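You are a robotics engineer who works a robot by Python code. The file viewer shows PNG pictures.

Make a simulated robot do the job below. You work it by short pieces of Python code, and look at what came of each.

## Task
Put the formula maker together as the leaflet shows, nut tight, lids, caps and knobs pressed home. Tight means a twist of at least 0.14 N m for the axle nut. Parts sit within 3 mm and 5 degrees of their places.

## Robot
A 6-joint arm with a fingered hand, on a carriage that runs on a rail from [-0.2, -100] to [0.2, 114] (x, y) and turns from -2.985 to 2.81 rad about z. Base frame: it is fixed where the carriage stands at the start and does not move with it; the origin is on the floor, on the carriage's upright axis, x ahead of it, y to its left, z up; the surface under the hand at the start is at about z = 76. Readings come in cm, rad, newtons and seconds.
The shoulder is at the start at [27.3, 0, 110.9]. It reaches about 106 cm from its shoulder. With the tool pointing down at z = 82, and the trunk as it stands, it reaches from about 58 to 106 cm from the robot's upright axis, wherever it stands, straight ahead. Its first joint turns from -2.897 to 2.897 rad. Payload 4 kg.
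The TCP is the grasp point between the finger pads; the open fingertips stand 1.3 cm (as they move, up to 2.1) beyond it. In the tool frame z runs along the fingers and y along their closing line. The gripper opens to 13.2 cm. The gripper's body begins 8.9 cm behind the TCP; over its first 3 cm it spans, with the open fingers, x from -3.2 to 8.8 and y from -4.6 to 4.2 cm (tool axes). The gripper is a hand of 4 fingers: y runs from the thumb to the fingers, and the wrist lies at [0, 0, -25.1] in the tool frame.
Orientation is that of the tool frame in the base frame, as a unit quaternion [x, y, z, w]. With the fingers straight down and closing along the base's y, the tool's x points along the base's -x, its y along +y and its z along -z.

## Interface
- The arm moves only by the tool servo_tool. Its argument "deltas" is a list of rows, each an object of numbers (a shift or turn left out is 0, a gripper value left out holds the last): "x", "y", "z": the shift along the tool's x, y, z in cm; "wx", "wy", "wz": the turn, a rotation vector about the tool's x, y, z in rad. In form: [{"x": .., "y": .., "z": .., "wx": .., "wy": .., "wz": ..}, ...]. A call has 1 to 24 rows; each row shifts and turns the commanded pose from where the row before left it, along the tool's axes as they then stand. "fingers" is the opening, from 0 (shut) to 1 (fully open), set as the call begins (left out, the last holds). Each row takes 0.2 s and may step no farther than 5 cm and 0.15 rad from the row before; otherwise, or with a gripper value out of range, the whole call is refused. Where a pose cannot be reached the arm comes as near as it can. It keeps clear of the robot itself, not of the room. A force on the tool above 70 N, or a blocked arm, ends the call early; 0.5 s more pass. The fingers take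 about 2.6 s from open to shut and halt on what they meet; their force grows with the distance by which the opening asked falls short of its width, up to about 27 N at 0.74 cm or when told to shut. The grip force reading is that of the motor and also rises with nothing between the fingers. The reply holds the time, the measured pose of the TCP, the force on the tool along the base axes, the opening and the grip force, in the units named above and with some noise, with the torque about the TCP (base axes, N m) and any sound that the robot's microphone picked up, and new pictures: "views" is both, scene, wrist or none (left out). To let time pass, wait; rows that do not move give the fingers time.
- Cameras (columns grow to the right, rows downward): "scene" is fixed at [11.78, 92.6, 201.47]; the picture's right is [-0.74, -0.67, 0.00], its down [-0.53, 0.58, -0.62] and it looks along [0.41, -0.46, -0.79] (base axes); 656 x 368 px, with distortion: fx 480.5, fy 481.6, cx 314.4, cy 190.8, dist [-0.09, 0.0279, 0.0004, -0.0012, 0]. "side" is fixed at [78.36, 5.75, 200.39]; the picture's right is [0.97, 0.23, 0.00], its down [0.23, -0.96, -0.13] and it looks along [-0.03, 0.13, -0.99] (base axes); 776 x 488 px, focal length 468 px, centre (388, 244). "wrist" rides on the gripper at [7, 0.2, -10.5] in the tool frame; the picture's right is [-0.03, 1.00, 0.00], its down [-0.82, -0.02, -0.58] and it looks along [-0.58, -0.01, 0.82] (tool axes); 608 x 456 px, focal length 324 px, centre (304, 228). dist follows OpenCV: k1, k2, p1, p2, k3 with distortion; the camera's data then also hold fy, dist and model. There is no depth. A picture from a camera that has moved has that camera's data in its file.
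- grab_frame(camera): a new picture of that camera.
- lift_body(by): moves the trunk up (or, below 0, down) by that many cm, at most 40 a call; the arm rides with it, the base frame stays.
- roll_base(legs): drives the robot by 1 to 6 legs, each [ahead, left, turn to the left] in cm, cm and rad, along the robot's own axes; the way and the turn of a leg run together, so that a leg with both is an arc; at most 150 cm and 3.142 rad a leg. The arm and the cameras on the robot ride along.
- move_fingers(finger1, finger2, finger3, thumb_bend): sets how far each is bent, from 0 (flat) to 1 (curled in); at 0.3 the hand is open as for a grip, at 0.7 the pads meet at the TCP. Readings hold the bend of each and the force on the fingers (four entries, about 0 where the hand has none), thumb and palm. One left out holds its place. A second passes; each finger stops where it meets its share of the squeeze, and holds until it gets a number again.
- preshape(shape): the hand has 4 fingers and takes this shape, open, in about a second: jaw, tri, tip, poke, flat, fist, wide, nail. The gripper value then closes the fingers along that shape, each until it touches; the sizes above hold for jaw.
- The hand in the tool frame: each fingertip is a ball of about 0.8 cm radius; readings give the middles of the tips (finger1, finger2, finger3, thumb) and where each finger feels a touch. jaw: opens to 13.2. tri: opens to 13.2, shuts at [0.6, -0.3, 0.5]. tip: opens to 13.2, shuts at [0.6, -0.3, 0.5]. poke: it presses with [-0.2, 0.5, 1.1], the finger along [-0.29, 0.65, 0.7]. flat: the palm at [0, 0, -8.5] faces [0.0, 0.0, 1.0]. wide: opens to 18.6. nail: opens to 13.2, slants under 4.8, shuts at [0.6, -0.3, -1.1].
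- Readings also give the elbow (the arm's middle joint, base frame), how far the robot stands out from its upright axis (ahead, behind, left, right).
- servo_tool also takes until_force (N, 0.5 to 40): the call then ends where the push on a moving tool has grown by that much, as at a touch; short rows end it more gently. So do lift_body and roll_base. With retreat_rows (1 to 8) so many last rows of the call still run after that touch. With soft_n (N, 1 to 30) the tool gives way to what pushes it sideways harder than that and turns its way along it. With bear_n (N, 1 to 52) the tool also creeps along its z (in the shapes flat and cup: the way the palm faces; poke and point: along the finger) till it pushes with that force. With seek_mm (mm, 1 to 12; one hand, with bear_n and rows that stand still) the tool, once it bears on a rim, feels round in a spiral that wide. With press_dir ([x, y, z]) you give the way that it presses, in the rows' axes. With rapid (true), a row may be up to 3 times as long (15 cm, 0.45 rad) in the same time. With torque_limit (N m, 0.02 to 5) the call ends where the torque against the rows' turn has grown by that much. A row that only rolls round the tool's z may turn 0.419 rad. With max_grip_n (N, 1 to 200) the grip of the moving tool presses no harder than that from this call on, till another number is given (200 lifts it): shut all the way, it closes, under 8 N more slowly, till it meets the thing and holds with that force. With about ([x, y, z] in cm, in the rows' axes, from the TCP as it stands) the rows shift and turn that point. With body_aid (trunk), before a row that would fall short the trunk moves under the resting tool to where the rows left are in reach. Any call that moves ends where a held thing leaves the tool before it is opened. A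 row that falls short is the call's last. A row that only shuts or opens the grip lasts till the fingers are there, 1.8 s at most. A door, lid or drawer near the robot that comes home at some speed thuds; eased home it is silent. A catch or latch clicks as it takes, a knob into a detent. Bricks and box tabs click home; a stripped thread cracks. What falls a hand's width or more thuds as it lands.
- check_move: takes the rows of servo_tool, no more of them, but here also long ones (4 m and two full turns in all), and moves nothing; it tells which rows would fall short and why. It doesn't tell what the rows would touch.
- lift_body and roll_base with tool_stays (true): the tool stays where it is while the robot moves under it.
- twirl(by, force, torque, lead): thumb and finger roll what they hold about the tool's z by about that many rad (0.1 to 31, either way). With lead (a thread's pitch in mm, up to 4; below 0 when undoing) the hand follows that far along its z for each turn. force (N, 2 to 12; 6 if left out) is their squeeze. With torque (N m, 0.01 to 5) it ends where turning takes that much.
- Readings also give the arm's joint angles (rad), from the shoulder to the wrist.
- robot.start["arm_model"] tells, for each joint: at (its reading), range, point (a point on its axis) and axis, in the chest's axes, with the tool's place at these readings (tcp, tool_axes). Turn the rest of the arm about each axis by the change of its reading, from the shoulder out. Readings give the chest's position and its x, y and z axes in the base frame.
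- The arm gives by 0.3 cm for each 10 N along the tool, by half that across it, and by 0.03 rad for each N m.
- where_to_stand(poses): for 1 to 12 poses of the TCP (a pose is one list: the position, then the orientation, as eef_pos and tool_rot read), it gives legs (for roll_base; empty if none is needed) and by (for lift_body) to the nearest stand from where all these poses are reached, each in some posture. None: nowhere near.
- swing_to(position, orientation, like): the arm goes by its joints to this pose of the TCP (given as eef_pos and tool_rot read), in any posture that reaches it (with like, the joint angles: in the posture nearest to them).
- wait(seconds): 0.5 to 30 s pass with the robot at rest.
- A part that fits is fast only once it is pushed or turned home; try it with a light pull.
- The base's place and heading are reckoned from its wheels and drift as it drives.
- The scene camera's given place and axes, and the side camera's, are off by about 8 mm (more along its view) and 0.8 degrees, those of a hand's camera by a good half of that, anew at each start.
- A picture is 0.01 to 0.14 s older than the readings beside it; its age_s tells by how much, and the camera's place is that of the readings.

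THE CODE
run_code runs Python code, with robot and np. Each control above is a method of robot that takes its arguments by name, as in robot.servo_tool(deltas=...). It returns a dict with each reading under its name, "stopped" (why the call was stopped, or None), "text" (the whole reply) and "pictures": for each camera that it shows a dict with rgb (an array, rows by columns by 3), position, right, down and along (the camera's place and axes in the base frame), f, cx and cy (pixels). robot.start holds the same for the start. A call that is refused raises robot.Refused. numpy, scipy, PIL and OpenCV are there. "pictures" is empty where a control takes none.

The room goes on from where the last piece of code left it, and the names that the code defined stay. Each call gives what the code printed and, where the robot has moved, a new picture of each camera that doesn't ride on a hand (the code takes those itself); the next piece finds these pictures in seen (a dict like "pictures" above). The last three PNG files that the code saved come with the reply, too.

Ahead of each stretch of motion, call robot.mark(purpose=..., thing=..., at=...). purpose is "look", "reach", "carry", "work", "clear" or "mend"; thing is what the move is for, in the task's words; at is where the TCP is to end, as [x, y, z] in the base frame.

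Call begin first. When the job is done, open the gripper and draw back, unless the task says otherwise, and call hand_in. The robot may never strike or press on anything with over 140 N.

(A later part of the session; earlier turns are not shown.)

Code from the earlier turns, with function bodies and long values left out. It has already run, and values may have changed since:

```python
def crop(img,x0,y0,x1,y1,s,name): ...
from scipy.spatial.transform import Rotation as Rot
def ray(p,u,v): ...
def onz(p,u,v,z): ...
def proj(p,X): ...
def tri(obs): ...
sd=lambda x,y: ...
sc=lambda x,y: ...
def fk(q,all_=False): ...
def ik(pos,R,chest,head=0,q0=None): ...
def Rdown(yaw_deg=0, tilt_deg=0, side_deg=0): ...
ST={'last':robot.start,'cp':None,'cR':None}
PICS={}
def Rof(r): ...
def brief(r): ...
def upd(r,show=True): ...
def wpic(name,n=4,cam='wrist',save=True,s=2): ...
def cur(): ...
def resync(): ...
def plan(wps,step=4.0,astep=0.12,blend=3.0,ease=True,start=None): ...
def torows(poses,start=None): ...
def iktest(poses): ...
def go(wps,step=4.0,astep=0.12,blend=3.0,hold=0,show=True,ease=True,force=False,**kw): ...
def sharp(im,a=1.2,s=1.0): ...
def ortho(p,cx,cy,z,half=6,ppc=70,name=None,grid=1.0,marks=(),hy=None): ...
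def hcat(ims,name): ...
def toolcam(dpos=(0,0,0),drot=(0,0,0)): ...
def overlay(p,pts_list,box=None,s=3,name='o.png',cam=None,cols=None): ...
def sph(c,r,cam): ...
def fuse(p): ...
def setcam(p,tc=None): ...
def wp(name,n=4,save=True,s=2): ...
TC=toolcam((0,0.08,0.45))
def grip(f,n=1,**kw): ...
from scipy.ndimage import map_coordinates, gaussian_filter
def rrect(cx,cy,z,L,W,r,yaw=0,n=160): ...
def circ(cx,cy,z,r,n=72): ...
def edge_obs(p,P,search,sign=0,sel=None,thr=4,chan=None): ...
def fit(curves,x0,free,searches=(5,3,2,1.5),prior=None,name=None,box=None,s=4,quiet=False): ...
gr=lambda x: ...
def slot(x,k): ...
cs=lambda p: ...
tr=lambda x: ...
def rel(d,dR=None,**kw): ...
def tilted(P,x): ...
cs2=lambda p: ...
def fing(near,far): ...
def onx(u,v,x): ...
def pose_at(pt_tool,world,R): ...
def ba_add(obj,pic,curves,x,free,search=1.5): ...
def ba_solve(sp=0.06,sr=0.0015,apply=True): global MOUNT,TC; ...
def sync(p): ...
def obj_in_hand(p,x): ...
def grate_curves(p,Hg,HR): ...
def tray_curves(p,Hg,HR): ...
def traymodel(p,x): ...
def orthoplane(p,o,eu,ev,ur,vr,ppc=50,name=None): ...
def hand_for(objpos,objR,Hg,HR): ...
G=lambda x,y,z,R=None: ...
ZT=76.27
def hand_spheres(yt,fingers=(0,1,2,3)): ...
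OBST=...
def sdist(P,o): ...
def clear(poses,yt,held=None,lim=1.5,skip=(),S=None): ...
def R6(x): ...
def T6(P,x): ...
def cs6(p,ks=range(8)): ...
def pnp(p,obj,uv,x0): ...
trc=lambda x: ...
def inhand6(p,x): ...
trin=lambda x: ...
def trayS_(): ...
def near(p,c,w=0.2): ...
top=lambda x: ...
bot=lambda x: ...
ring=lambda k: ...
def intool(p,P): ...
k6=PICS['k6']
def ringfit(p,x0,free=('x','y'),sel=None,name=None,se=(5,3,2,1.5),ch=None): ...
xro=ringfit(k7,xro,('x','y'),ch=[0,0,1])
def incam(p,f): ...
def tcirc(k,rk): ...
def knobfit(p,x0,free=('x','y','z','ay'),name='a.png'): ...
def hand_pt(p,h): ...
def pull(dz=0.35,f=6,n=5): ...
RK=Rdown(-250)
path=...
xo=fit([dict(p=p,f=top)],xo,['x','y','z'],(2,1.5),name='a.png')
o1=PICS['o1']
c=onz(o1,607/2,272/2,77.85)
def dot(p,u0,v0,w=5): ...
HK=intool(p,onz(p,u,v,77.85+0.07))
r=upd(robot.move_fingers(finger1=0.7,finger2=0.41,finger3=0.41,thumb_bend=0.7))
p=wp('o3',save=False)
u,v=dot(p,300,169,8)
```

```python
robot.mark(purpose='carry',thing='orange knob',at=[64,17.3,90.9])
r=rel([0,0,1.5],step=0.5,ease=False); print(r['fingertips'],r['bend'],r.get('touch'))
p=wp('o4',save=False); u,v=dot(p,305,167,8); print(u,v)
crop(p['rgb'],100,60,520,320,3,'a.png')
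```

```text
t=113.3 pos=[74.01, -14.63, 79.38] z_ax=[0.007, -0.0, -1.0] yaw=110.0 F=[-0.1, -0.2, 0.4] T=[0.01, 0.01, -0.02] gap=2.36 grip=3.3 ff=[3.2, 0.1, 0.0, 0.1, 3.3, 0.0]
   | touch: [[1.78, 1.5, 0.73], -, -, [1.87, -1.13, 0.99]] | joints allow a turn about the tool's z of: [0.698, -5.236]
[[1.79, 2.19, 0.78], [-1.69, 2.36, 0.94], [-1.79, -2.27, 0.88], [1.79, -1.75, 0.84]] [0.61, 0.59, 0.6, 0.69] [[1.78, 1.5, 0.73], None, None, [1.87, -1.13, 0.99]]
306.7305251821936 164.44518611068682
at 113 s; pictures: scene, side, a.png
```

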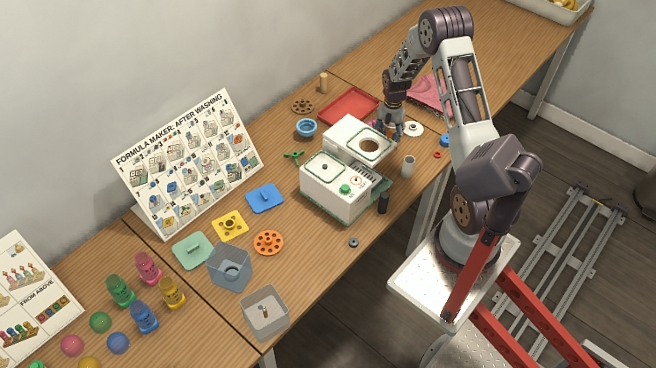

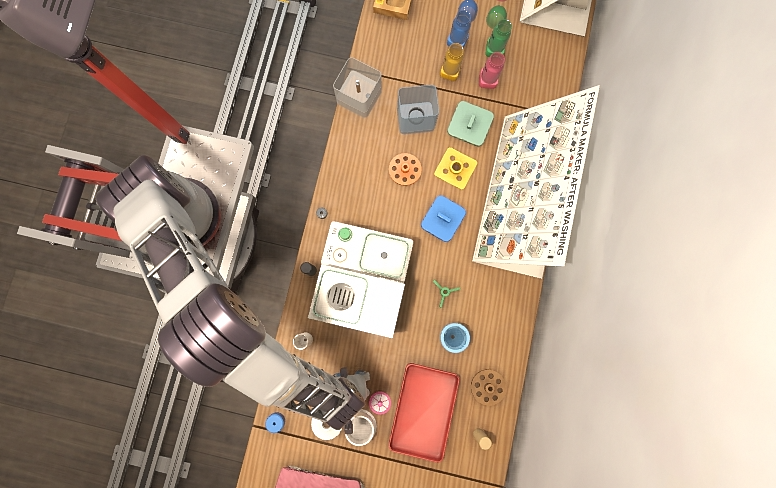

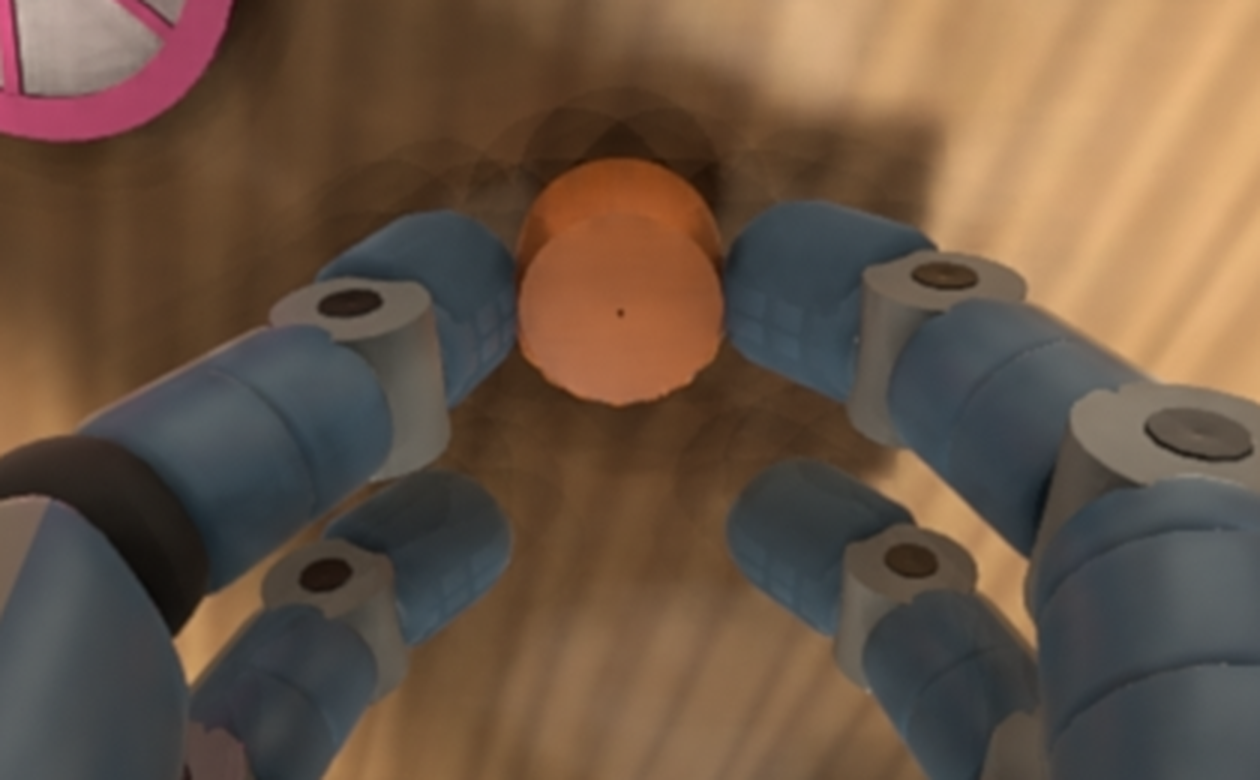

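```python
r=upd(robot.move_fingers(finger2=0.3,finger3=0.3)); print(r['fingertips'],r['bend'])
p=wp('o5',save=False); u,v=dot(p,305,167,8); print(u,v)
crop(p['rgb'],100,60,520,320,3,'a.png')
```

```text
t=114.3 pos=[74.01, -14.64, 79.37] z_ax=[0.007, -0.0, -1.0] yaw=110.0 F=[-0.7, 0.7, 0.5] T=[0.0, 0.02, 0.02] gap=2.35 grip=2.6 ff=[2.7, 0.0, 0.0, 0.1, 2.6, 0.1]
   | mean force: [0.17, 0.06, 0.2] | touch: [[1.79, 1.7, 1.03], -, -, [1.9, -0.87, 1.07]]
[[1.8, 2.32, 0.99], [-1.75, 4.88, 0.94], [-1.71, -4.49, 0.87], [1.78, -1.63, 0.92]] [0.59, 0.45, 0.47, 0.7]
310.76856468268403 162.21787156426814
at 114 s; pictures: scene, side, a.png
```

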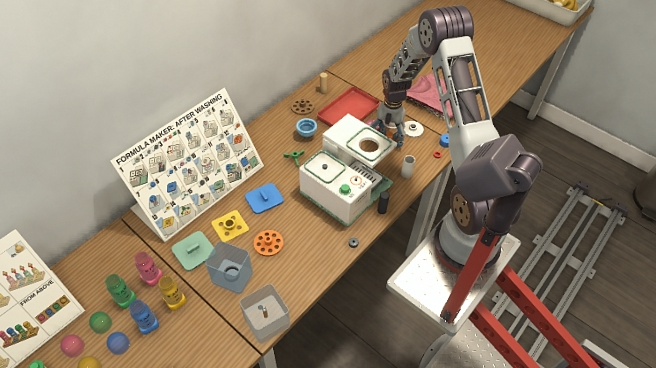

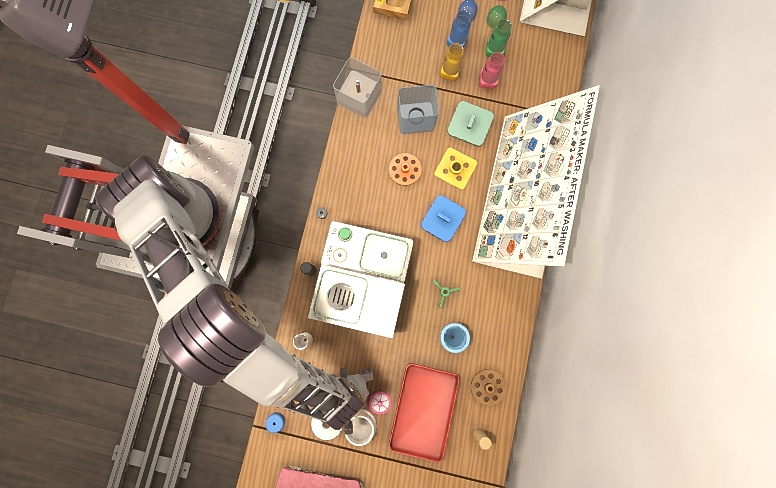

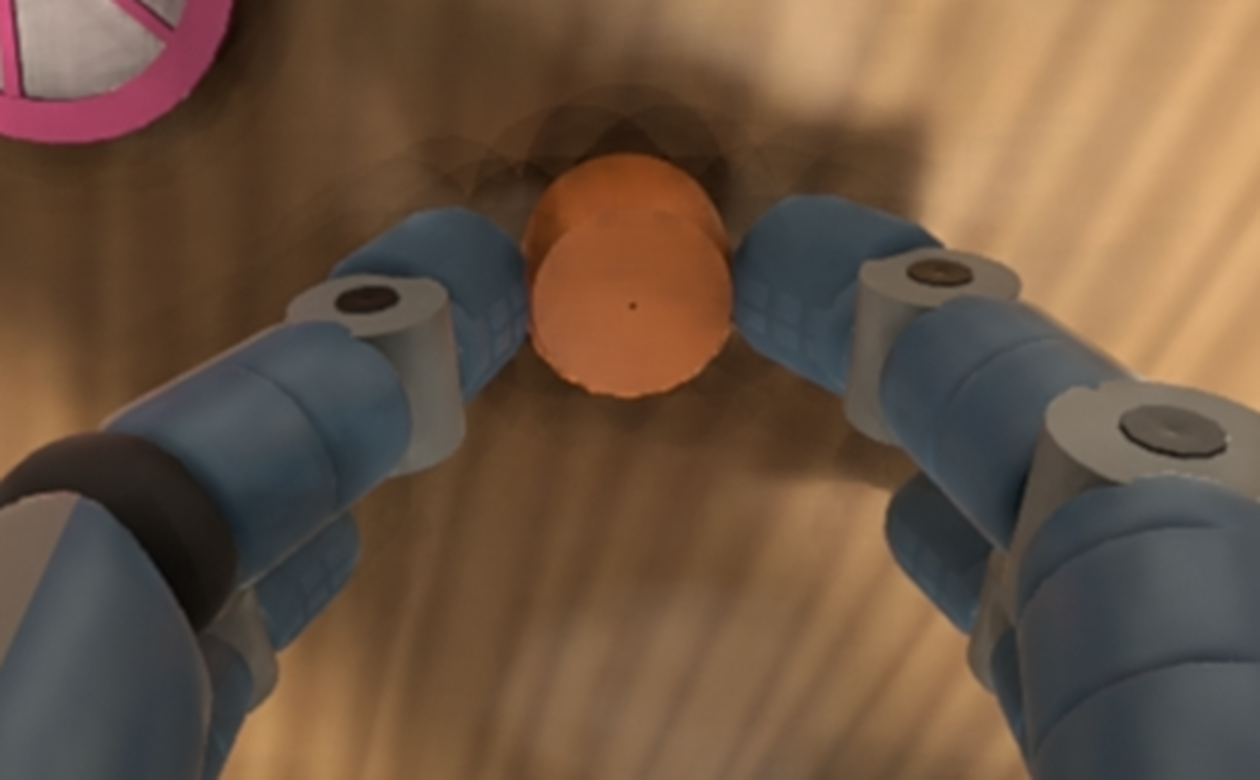

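```python
r=upd(robot.move_fingers(finger1=0.78,finger2=0.38,finger3=0.38,thumb_bend=0.78)); print(r['fingertips'],r['bend'])
p=wp('o6',save=False); u,v=dot(p,308,164,10); print(u,v)
h0=onx(u*2,v*2,1.83); print(h0)
hko=knobfit(p,dict(x=h0[0],y=h0[1],z=h0[2],r=1.2,rb=1.3,h=1.7,ax=0,ay=0),('x','y','z','ax','ay'),name='b.png')
crop(p['rgb'],100,60,520,320,3,'a.png')
```

```text
t=115.2 pos=[74.01, -14.64, 79.37] z_ax=[0.008, -0.003, -1.0] yaw=110.0 F=[0.6, 0.6, 0.0] T=[-0.04, 0.04, -0.01] gap=2.22 grip=7.4 ff=[7.3, 0.0, 0.0, 0.0, 7.4, 0.0]
   | mean force: [0.05, -0.04, -0.07] | touch: [[1.77, 1.95, 1.01], -, -, [1.92, -0.63, 0.88]]
[[1.84, 2.48, 1.03], [-1.83, 5.97, 0.55], [-1.8, -5.95, 0.69], [1.84, -1.19, 0.91]] [0.58, 0.38, 0.39, 0.7]
310.51762661144966 157.35319773731078
[1.83 0.4  0.86]
{'x': 1.898, 'y': 0.474, 'z': 0.432, 'ax': -0.077, 'ay': 0.003} n [12, 6] med 0.38
at 115 s; pictures: scene, side, b.png, a.png
```

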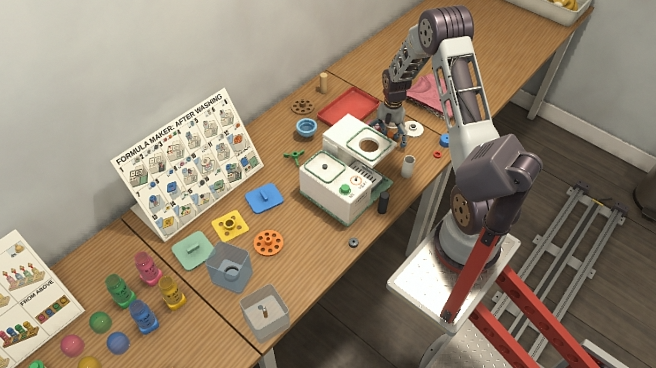

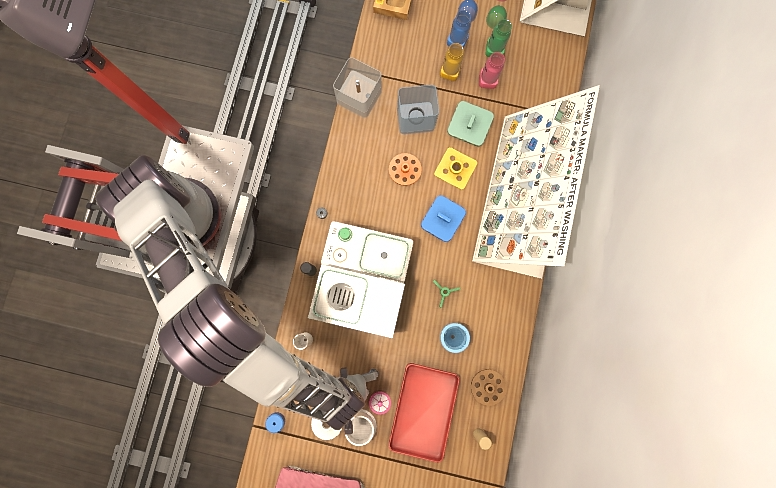

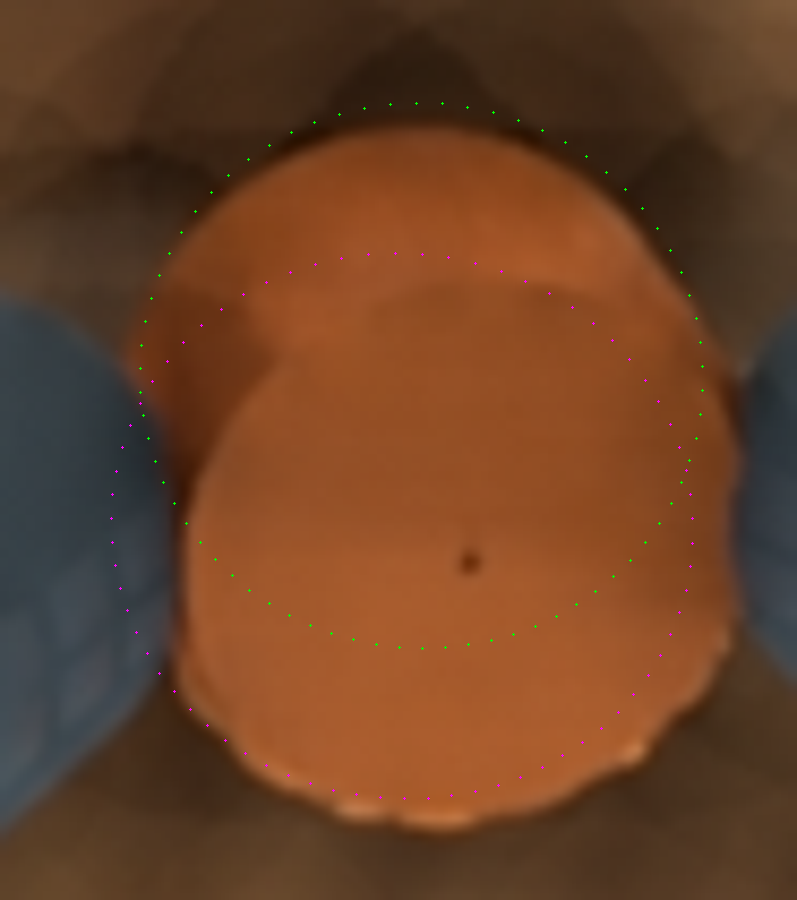

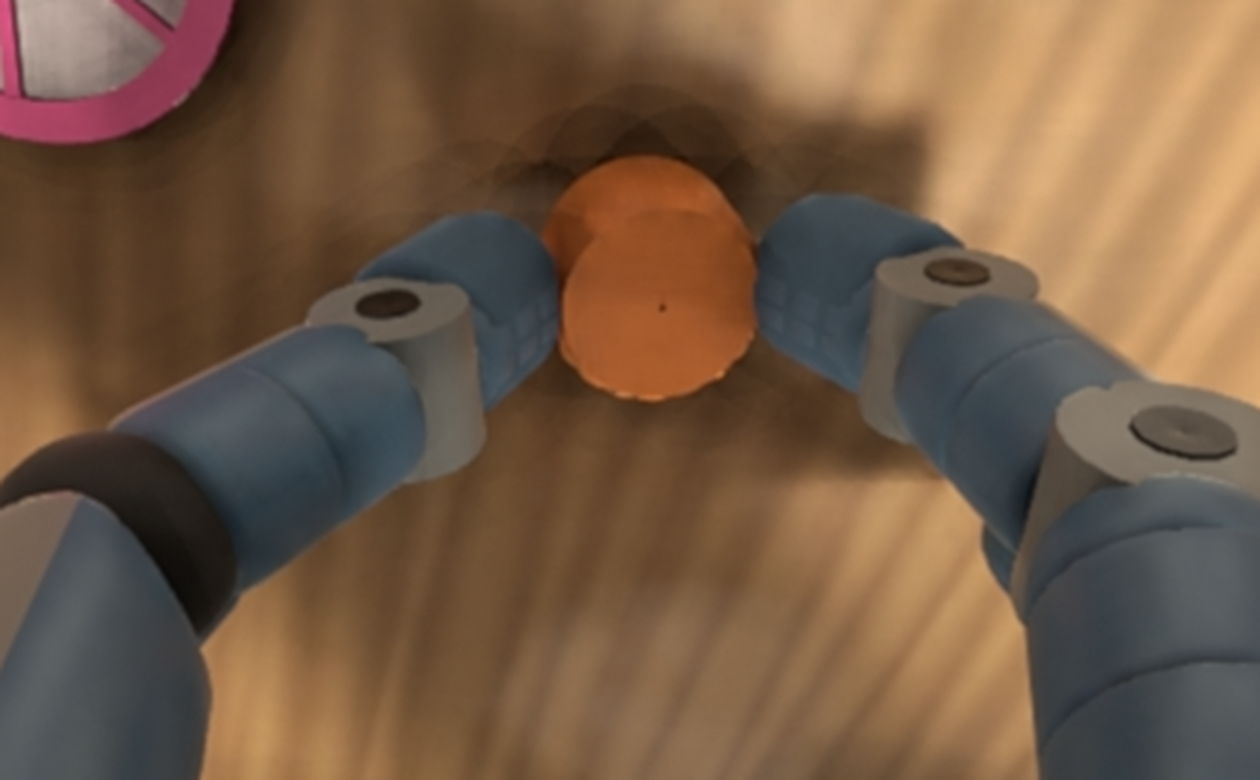

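```python
o6=PICS['o6']; u,v=dot(o6,320,162,3); h0=onx(u*2,v*2,1.83); print(u,v,h0)
och=[-1,0,1]
def knobfit2(p,x0,free,name='a.png'):
    uv=dot(p,*np.round(proj(TC,[[x0['x'],x0['y'],x0['z']]])[0]).astype(int),4)
    return fit([dict(p=p,f=incam(p,tcirc(None,'r')),sel=lambda P,x:(((P-p['T'])@p['Q'][:,0]-x['x'])<-0.5),chan=och,sign=1,thr=3),
                dict(p=p,f=incam(p,tcirc(None,'r')),sel=lambda P,x:(((P-p['T'])@p['Q'][:,0]-x['x'])>0.2)&(((P-p['T'])@p['Q'][:,1]-x['y'])<-.5),thr=2),
                dict(p=p,f=incam(p,tcirc('h','rb')),sel=near(p,1,0.25),chan=och,sign=1)],x0,list(free),(4,3,2,1.5),prior={'x':0.02,'y':0.02},name=name)
hko=knobfit2(o6,dict(x=h0[0],y=h0[1],z=h0[2],r=1.2,rb=1.3,h=1.7,ax=0.13,ay=0),('x','y','z','ax','ay'))
hk2=knobfit2(PICS['o2'],dict(x=1.84,y=.04,z=-.18,r=1.2,rb=1.3,h=1.7,ax=0,ay=0),('x','y','z','ax','ay'),name='b.png')
```

```text
320.72493049646874 162.58313437077877 [1.83 0.76 0.37]
{'x': 1.811, 'y': 0.753, 'z': 0.315, 'ax': 0.136, 'ay': 0.019} n [26, 10, 29] med 0.16
{'x': 1.84, 'y': 0.053, 'z': -0.235, 'ax': -0.004, 'ay': 0.003} n [26, 12, 30] med 0.17
at 115 s; pictures: a.png, b.png
```

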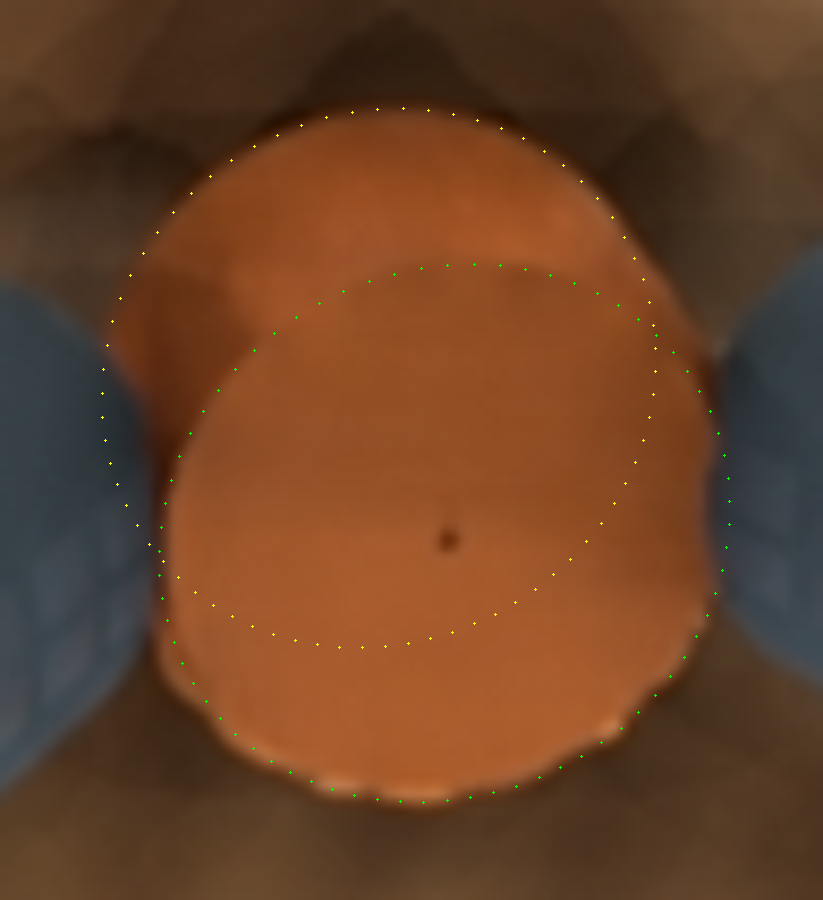

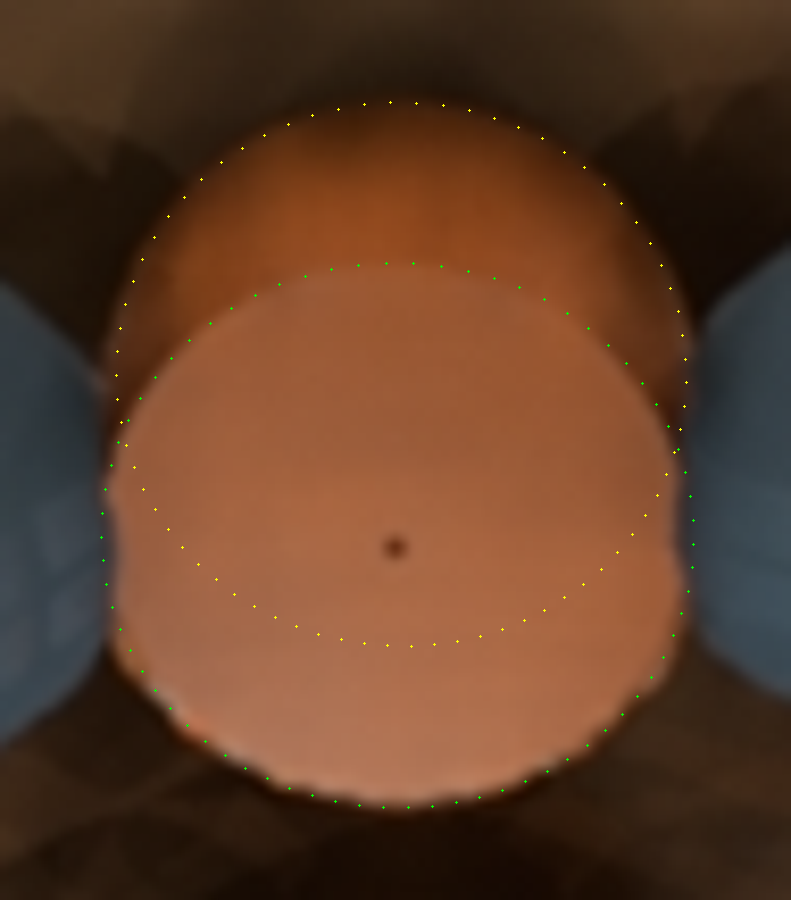

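```python
o6=PICS['o6']; sync(o6)
def knob_pts(h): 
    ax=Rot.from_rotvec([h['ax'],h['ay'],0]).as_matrix()[:,2]; t=np.array([h['x'],h['y'],h['z']]); return t,t+1.62*ax,ax
HK,HB,hax=knob_pts(hko)
RO=Rdown(-246)@Rot.from_rotvec([-0.095,0,0]).as_matrix()@Rot.from_rotvec([0,-0.045,0]).as_matrix()
print(RO@hax)
OBST['gk']=('c',(64.8,20.95),1.35,90.85); OBST.pop('oknob',None); OBST['body']=('b',(60.8,81.4),(12.3,23.3),(ZT,89.1))
def spheres_now():
    ft=np.array(ST['last']['fingertips']); S=hand_spheres(np.abs(ft[:,1]))
    for k in range(4): S[9*k:9*k+3,2]+=(ft[k,2]-0.5); S[9*k+3:9*k+6,2]+=0.6*(ft[k,2]-0.5)
    return S
def at(t,R,S=None,lim=1.5):
    S=spheres_now() if S is None else S; P=S[:,:3]@R.T+t
    print({k:(round(float((sdist(P,o)-S[:,3]).min()),2),np.round(S[(sdist(P,o)-S[:,3]).argmin(),:3],1).tolist()) for k,o in OBST.items() if (sdist(P,o)-S[:,3]).min()<lim})
at(*pose_at(HB,(64.78,15.73,89.2),RO))
path=[(o6['T']+[0,0,8],None),pose_at(HB,(71,-8,99),Rdown(-248)),pose_at(HB,(64.8,14.5,99.3),RO),pose_at(HB,(64.78,15.75,93.0),RO)]
b=clear(plan(path,blend=[3,5,3]),0,S=spheres_now(),held=np.array([[*(HK+HB)/2,1.3]]),lim=1.8)
```

```text
[ 0.03  0.04 -1.  ]
{'body': (0.07, [-1.8, -6.0, 0.7]), 'head': (0.73, [1.8, 4.8, -3.2]), 'tankseat': (-0.14, [-1.8, -6.0, 0.7])}
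clearance 15 rows {'table': (1.56, 0, [1.8, 0.6, 1.1]), 'head': (1.29, 14, [1.8, 4.1, -1.0])}
at 115 s; pictures: none, as the robot has not moved
```

```python
OBST['tankseat']=('b',(70.1,80.6),(13.3,22.4),(89.1,90.1))
for yw in(-243,-241,-239):
    RO=Rdown(yw)@Rot.from_rotvec([-0.085,0,0]).as_matrix()@Rot.from_rotvec([0,-0.05,0]).as_matrix()
    at(*pose_at(HB,(64.78,15.73,89.2),RO))
RO=Rdown(-242)@Rot.from_rotvec([-0.085,0,0]).as_matrix()@Rot.from_rotvec([0,-0.05,0]).as_matrix()
path=[(o6['T']+[0,0,8],None),pose_at(HB,(71,-8,99),Rdown(-248)),pose_at(HB,(64.8,15.0,99.5),RO),pose_at(HB,(64.78,15.9,92.5),RO)]
b=clear(plan(path,blend=[3,5,2.5]),0,S=spheres_now(),held=np.array([[*(HK+HB)/2,1.3]]),lim=1.8)
r=go(path,blend=[3,5,2.5],step=[3,3.5,3.5,2])
p=wp('o7')
hko=knobfit2(p,hko,('x','y','z','ax','ay'))
x3=ringfit(p,xro,('x','y'),sel=near(p,1,0.0),ch=[0,0,1],name='b.png')
HK,HB,hax=knob_pts(hko); print(hand_pt(p,HB),p['Q']@hax)
```

```text
{'body': (0.15, [-1.8, -6.0, 0.7]), 'head': (0.5, [1.8, 4.8, -3.2]), 'seat': (1.46, [1.8, 5.1, -4.7]), 'tankseat': (0.26, [-1.8, -6.1, -0.1])}
{'body': (0.15, [-1.8, -6.0, 0.7]), 'head': (0.37, [1.8, 4.8, -3.2]), 'seat': (1.32, [1.8, 5.1, -4.7]), 'tankseat': (0.44, [-1.8, -6.1, -0.1])}
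{'body': (0.15, [-1.8, -6.0, 0.7]), 'head': (0.25, [1.8, 4.8, -3.2]), 'seat': (1.18, [1.8, 5.1, -4.7]), 'tankseat': (0.63, [-1.8, -6.1, -0.1])}
clearance 15 rows {'table': (1.59, 0, [1.8, 0.6, 1.1]), 'head': (1.03, 14, [1.8, 4.1, -1.0])}
t=119.4 pos=[64.56, 18.04, 94.41] z_ax=[-0.107, 0.009, -0.994] yaw=117.8 F=[0.6, -0.2, -0.3] T=[0.04, 0.0, 0.0] gap=2.2 grip=6.9 ff=[7.0, 0.0, 0.0, 0.1, 7.1, 0.0]
   | touch: [[1.8, 2.03, 0.96], -, -, [1.88, -0.67, 0.89]] | joints allow a turn about the tool's z of: [0.349, -5.585]
{'x': 1.807, 'y': 0.748, 'z': 0.422, 'ax': 0.141, 'ay': -0.007} n [22, 12, 25] med 0.24
{'x': 64.804, 'y': 15.758} n [36, 36] med 0.09
[64.67 16.14 92.34] [ 0.02  0.08 -1.  ]
at 119 s; pictures: scene, side, o7.png, a.png, b.png
```

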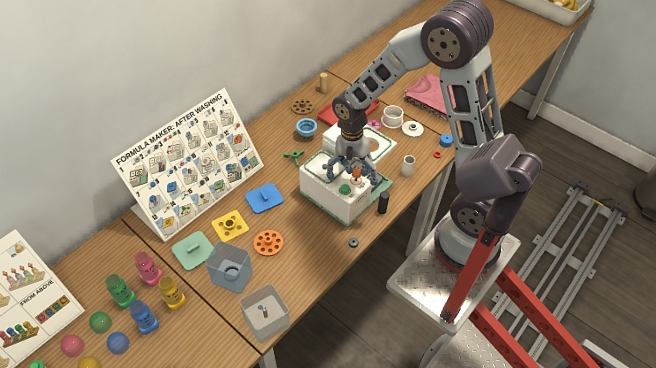

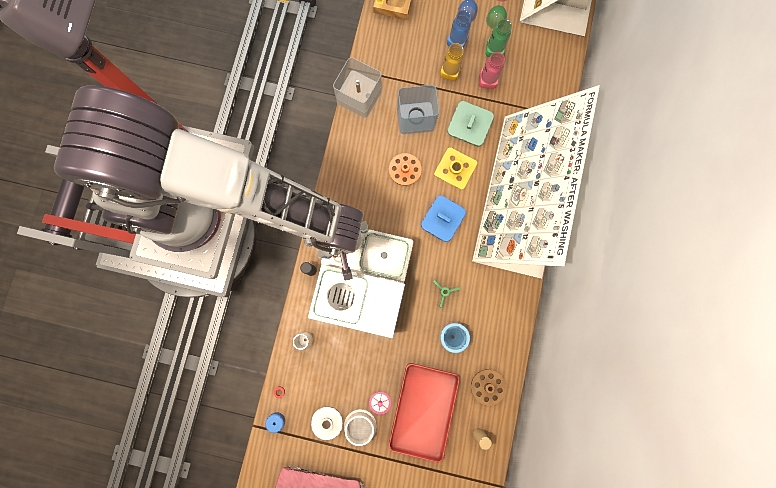

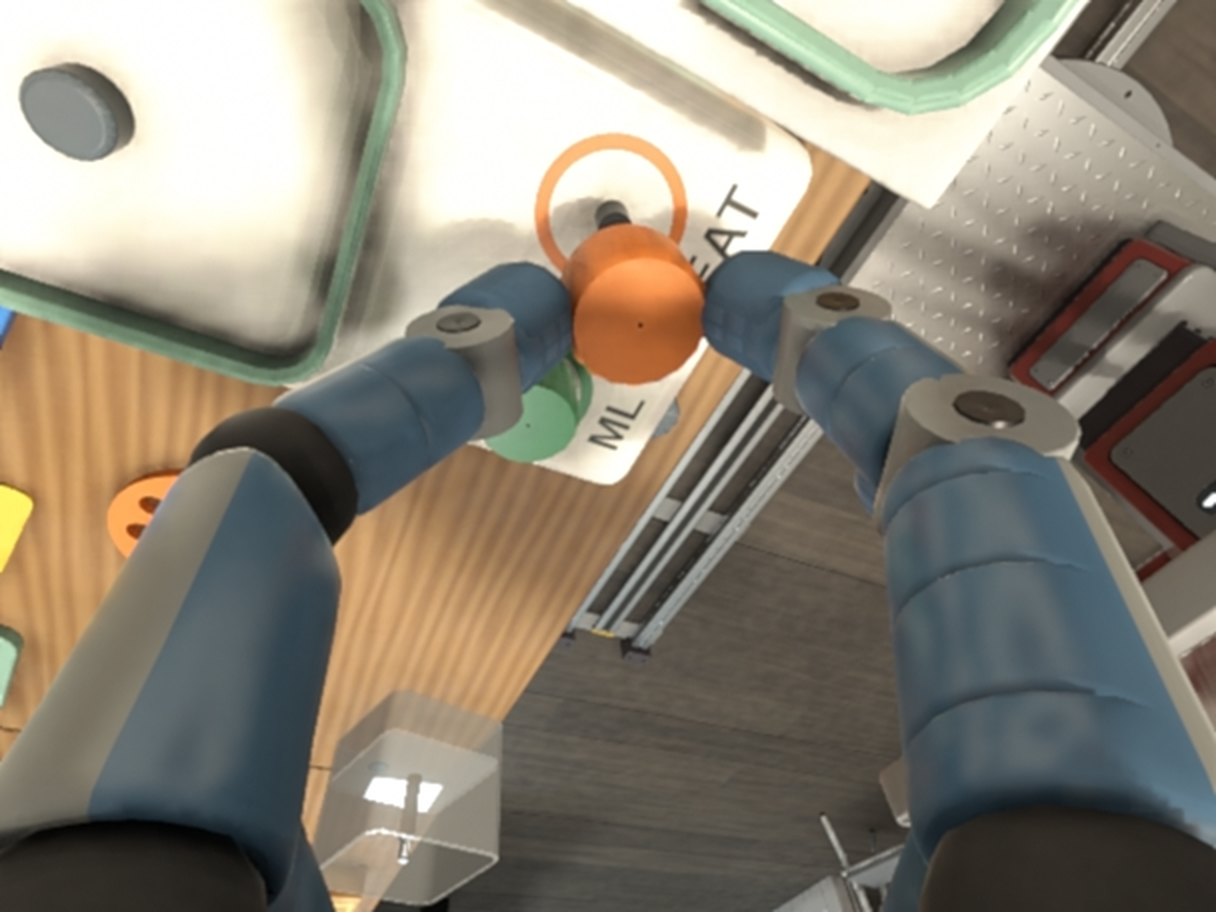

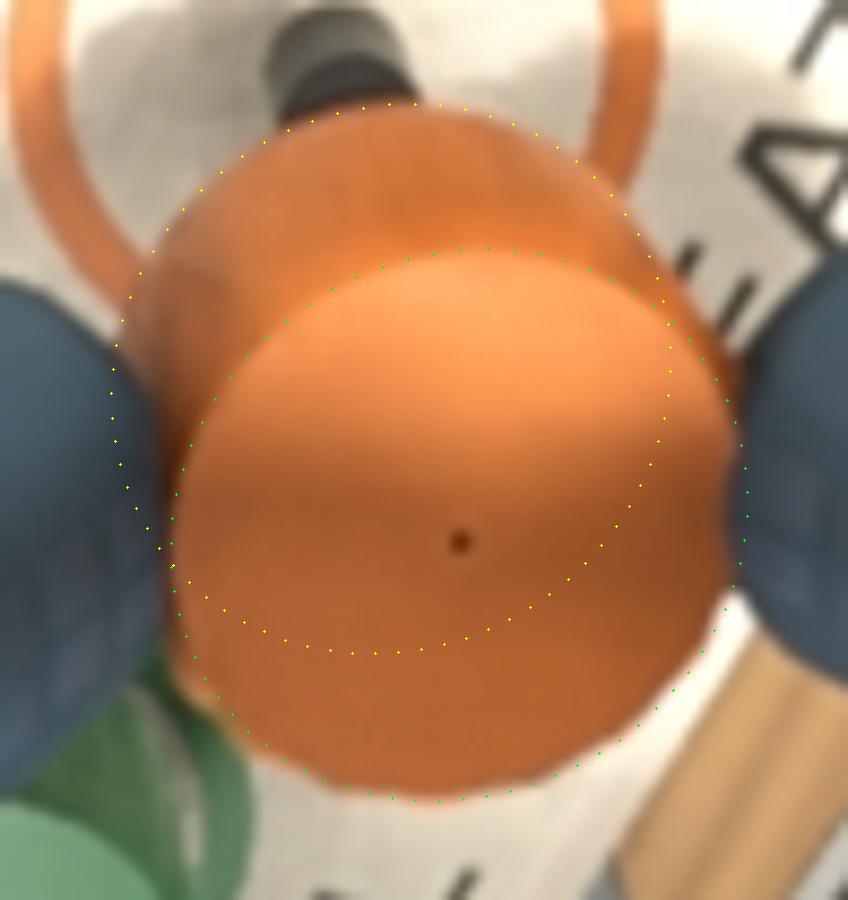

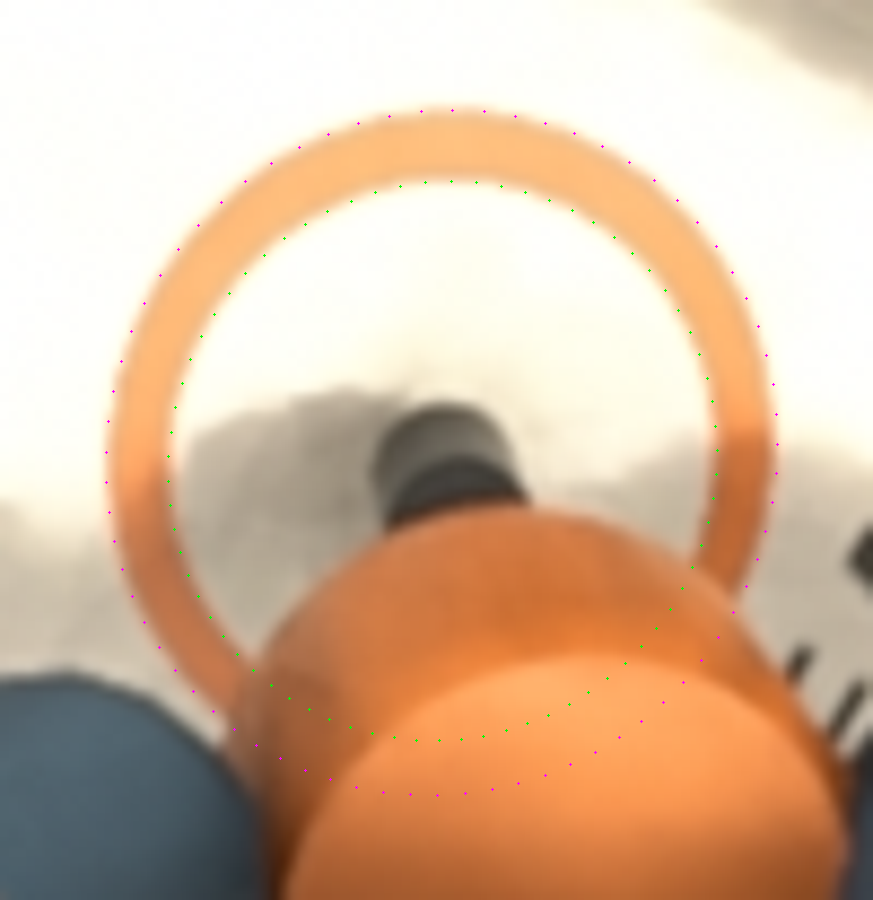

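```python
o7=PICS['o7']
r=rel(np.array([x3['x'],x3['y'],90.5])-hand_pt(o7,HB),step=0.7)
p=wp('o8',save=False); x3=ringfit(p,xro,('x','y'),sel=near(p,1,0.1),ch=[0,0,1])
e=np.array([x3['x'],x3['y'],0])-hand_pt(p,HB)*[1,1,0]; print(hand_pt(p,HB),e)
if np.linalg.norm(e)<0.3:
    robot.mark(purpose='work',thing='orange knob',at=(p['T']+[0,0,-1.3]).tolist())
    p0,R0=cur()
    r=go([(p0+e+[0,0,-0.25],None),(p0+e+[0.01,0.07,-1.7],None)],step=[0.3,0.15],blend=0,ease=False,until_force=6)
    p=wp('o9',save=False); print('bottom now',hand_pt(p,HB),r['fingertips'])
    hk9=knobfit2(p,hko,('x','y','z','ax','ay'),name='b.png'); print(hand_pt(p,knob_pts(hk9)[0]),p['Q']@knob_pts(hk9)[2])
crop(p['rgb'],200,50,420,260,4,'a.png')
```

```text
t=120.4 pos=[64.74, 17.57, 92.52] z_ax=[-0.107, 0.009, -0.994] yaw=117.8 F=[0.7, 0.2, -0.4] T=[0.03, 0.02, 0.0] gap=2.19 grip=7.0 ff=[7.2, 0.0, 0.1, 0.0, 7.2, 0.0]
   | touch: [[1.72, 2.04, 1.09], -, -, [1.92, -0.59, 0.93]] | joints allow a turn about the tool's z of: [0.349, -5.585]
{'x': 64.815, 'y': 15.771} n [31, 33] med 0.13
[64.91 15.7  90.52] [-0.1   0.07  0.  ]
t=123.4 pos=[64.68, 17.79, 91.17] z_ax=[-0.108, 0.007, -0.994] yaw=117.9 F=[0.2, -0.8, 1.9] T=[-0.08, 0.03, 0.07] gap=2.23 grip=7.9 ff=[7.6, 0.0, 0.7, 0.1, 7.4, 0.0] STOP:stopped in row 11: the force on the tool changed by as much as was asked; the commanded pose now lies on the row's line, as far along as the tool got
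   | touch: [[1.81, 1.99, 1.02], -, [-1.34, -6.66, 0.76], [1.89, -0.71, 0.88]] | joints allow a turn about the tool's z of: [0.349, -5.585] | heard: snap | stopped in row 11: the force on the tool changed by as much as was asked; the commanded pose now lies on the row's line, as far along as the tool got
bottom now [64.81 15.85 89.1 ] [[1.84, 2.48, 1.03], [-1.83, 5.97, 0.55], [-1.72, -6.02, 0.47], [1.9, -1.16, 0.83]]
{'x': 1.731, 'y': 0.695, 'z': 0.537, 'ax': 0.059, 'ay': 0.064} n [27, 12, 30] med 0.19
[64.79 15.82 90.6 ] [-0.03 -0.02 -1.  ]
at 123 s; pictures: scene, side, b.png, a.png
```

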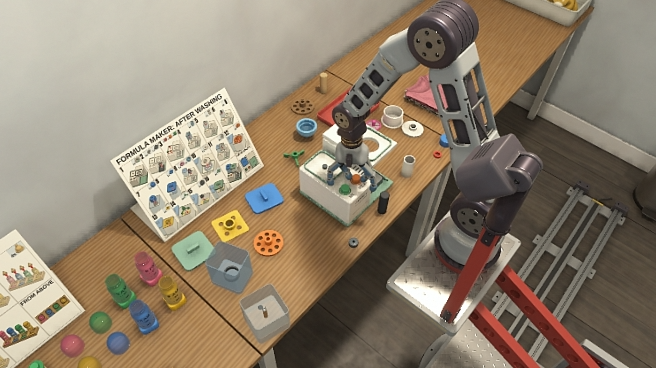

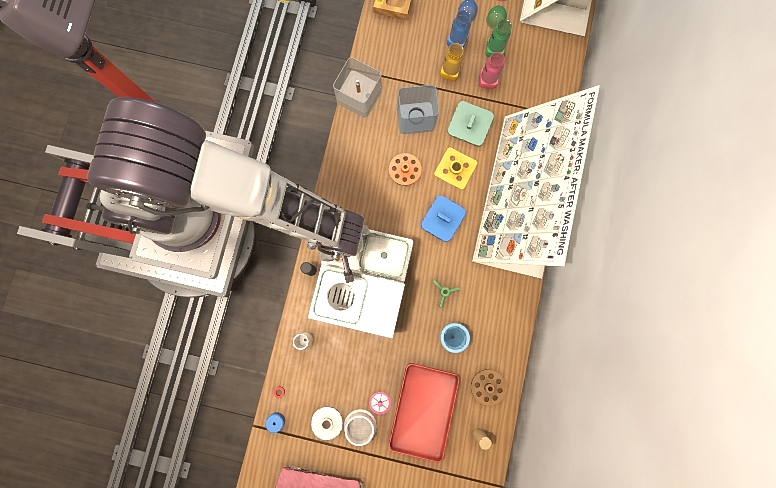

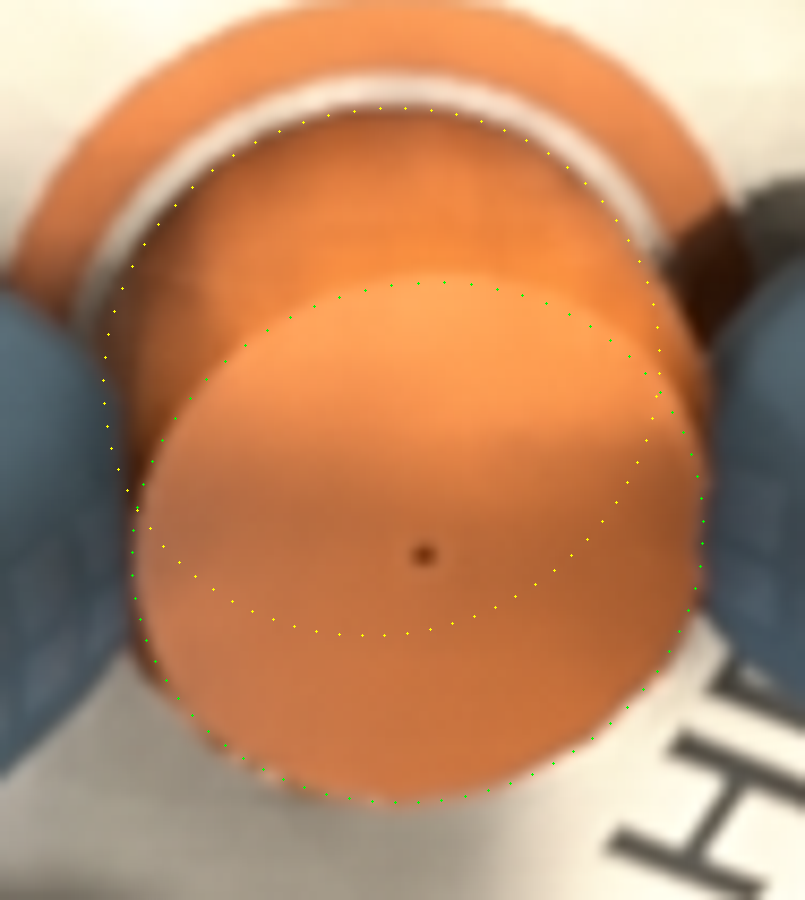

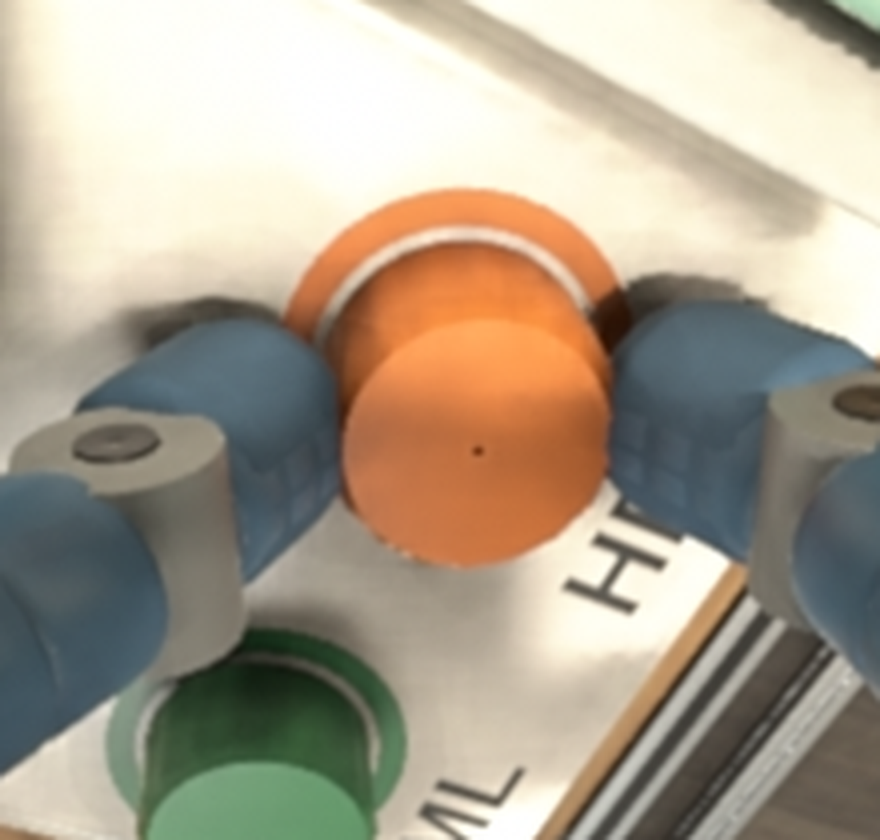

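```python
r=pull(0.3,5)
robot.mark(purpose='clear',thing='orange knob',at=[64.7,18,96])
r=upd(robot.move_fingers(finger1=0.5,thumb_bend=0.6)); print(r['fingertips'])
p=wp('o10',save=False); sync(p); at(p['T'],p['Q'])
OBST['ok']=('c',(64.8,15.75),1.35,90.85)
crop(p['rgb'],200,50,420,260,4,'a.png')
o7=PICS['o7']
xp=fit([dict(p=o7,f=top),dict(p=o7,f=bot,sel=near(o7,1,0.3),sign=1)],dict(x=75.15,y=18.1,z=89.9,r=0.8,rb=0.9,z0=89.1),['x','y','r','rb'],(6,4,3,2,1.5),name='b.png')
```

```text
t=124.5 pos=[64.55, 17.67, 91.32] z_ax=[-0.108, 0.007, -0.994] yaw=117.9 F=[0.9, -2.0, -2.6] T=[0.05, 0.04, -0.03] gap=2.22 grip=6.7 ff=[6.8, 0.0, 0.1, 0.0, 6.7, 0.0]
   | touch: [[1.76, 1.92, 1.01], -, -, [1.95, -0.68, 0.96]] | joints allow a turn about the tool's z of: [0.349, -5.585]
t=125.8 pos=[64.56, 17.74, 91.55] z_ax=[-0.104, 0.009, -0.995] yaw=117.9 F=[-0.5, 0.6, -0.2] T=[0.01, -0.03, -0.02] gap=4.95 grip=0.0 ff=[0.1, 0.0, 0.0, 0.1, 0.0, 0.1]
   | mean force: [-0.12, -0.41, -0.57]
[[1.77, 3.95, 0.88], [-1.83, 5.97, 0.55], [-1.72, -6.02, 0.47], [1.9, -2.51, 0.59]]
{'body': (0.72, [1.8, -2.5, 0.6]), 'head': (0.48, [1.8, 5.5, -3.5]), 'tankseat': (0.41, [-1.8, -6.0, 0.5])}
{'x': 75.195, 'y': 18.109, 'r': 0.773, 'rb': 0.765} n [67, 29] med 0.18
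at 126 s; pictures: scene, side, a.png, b.png
```

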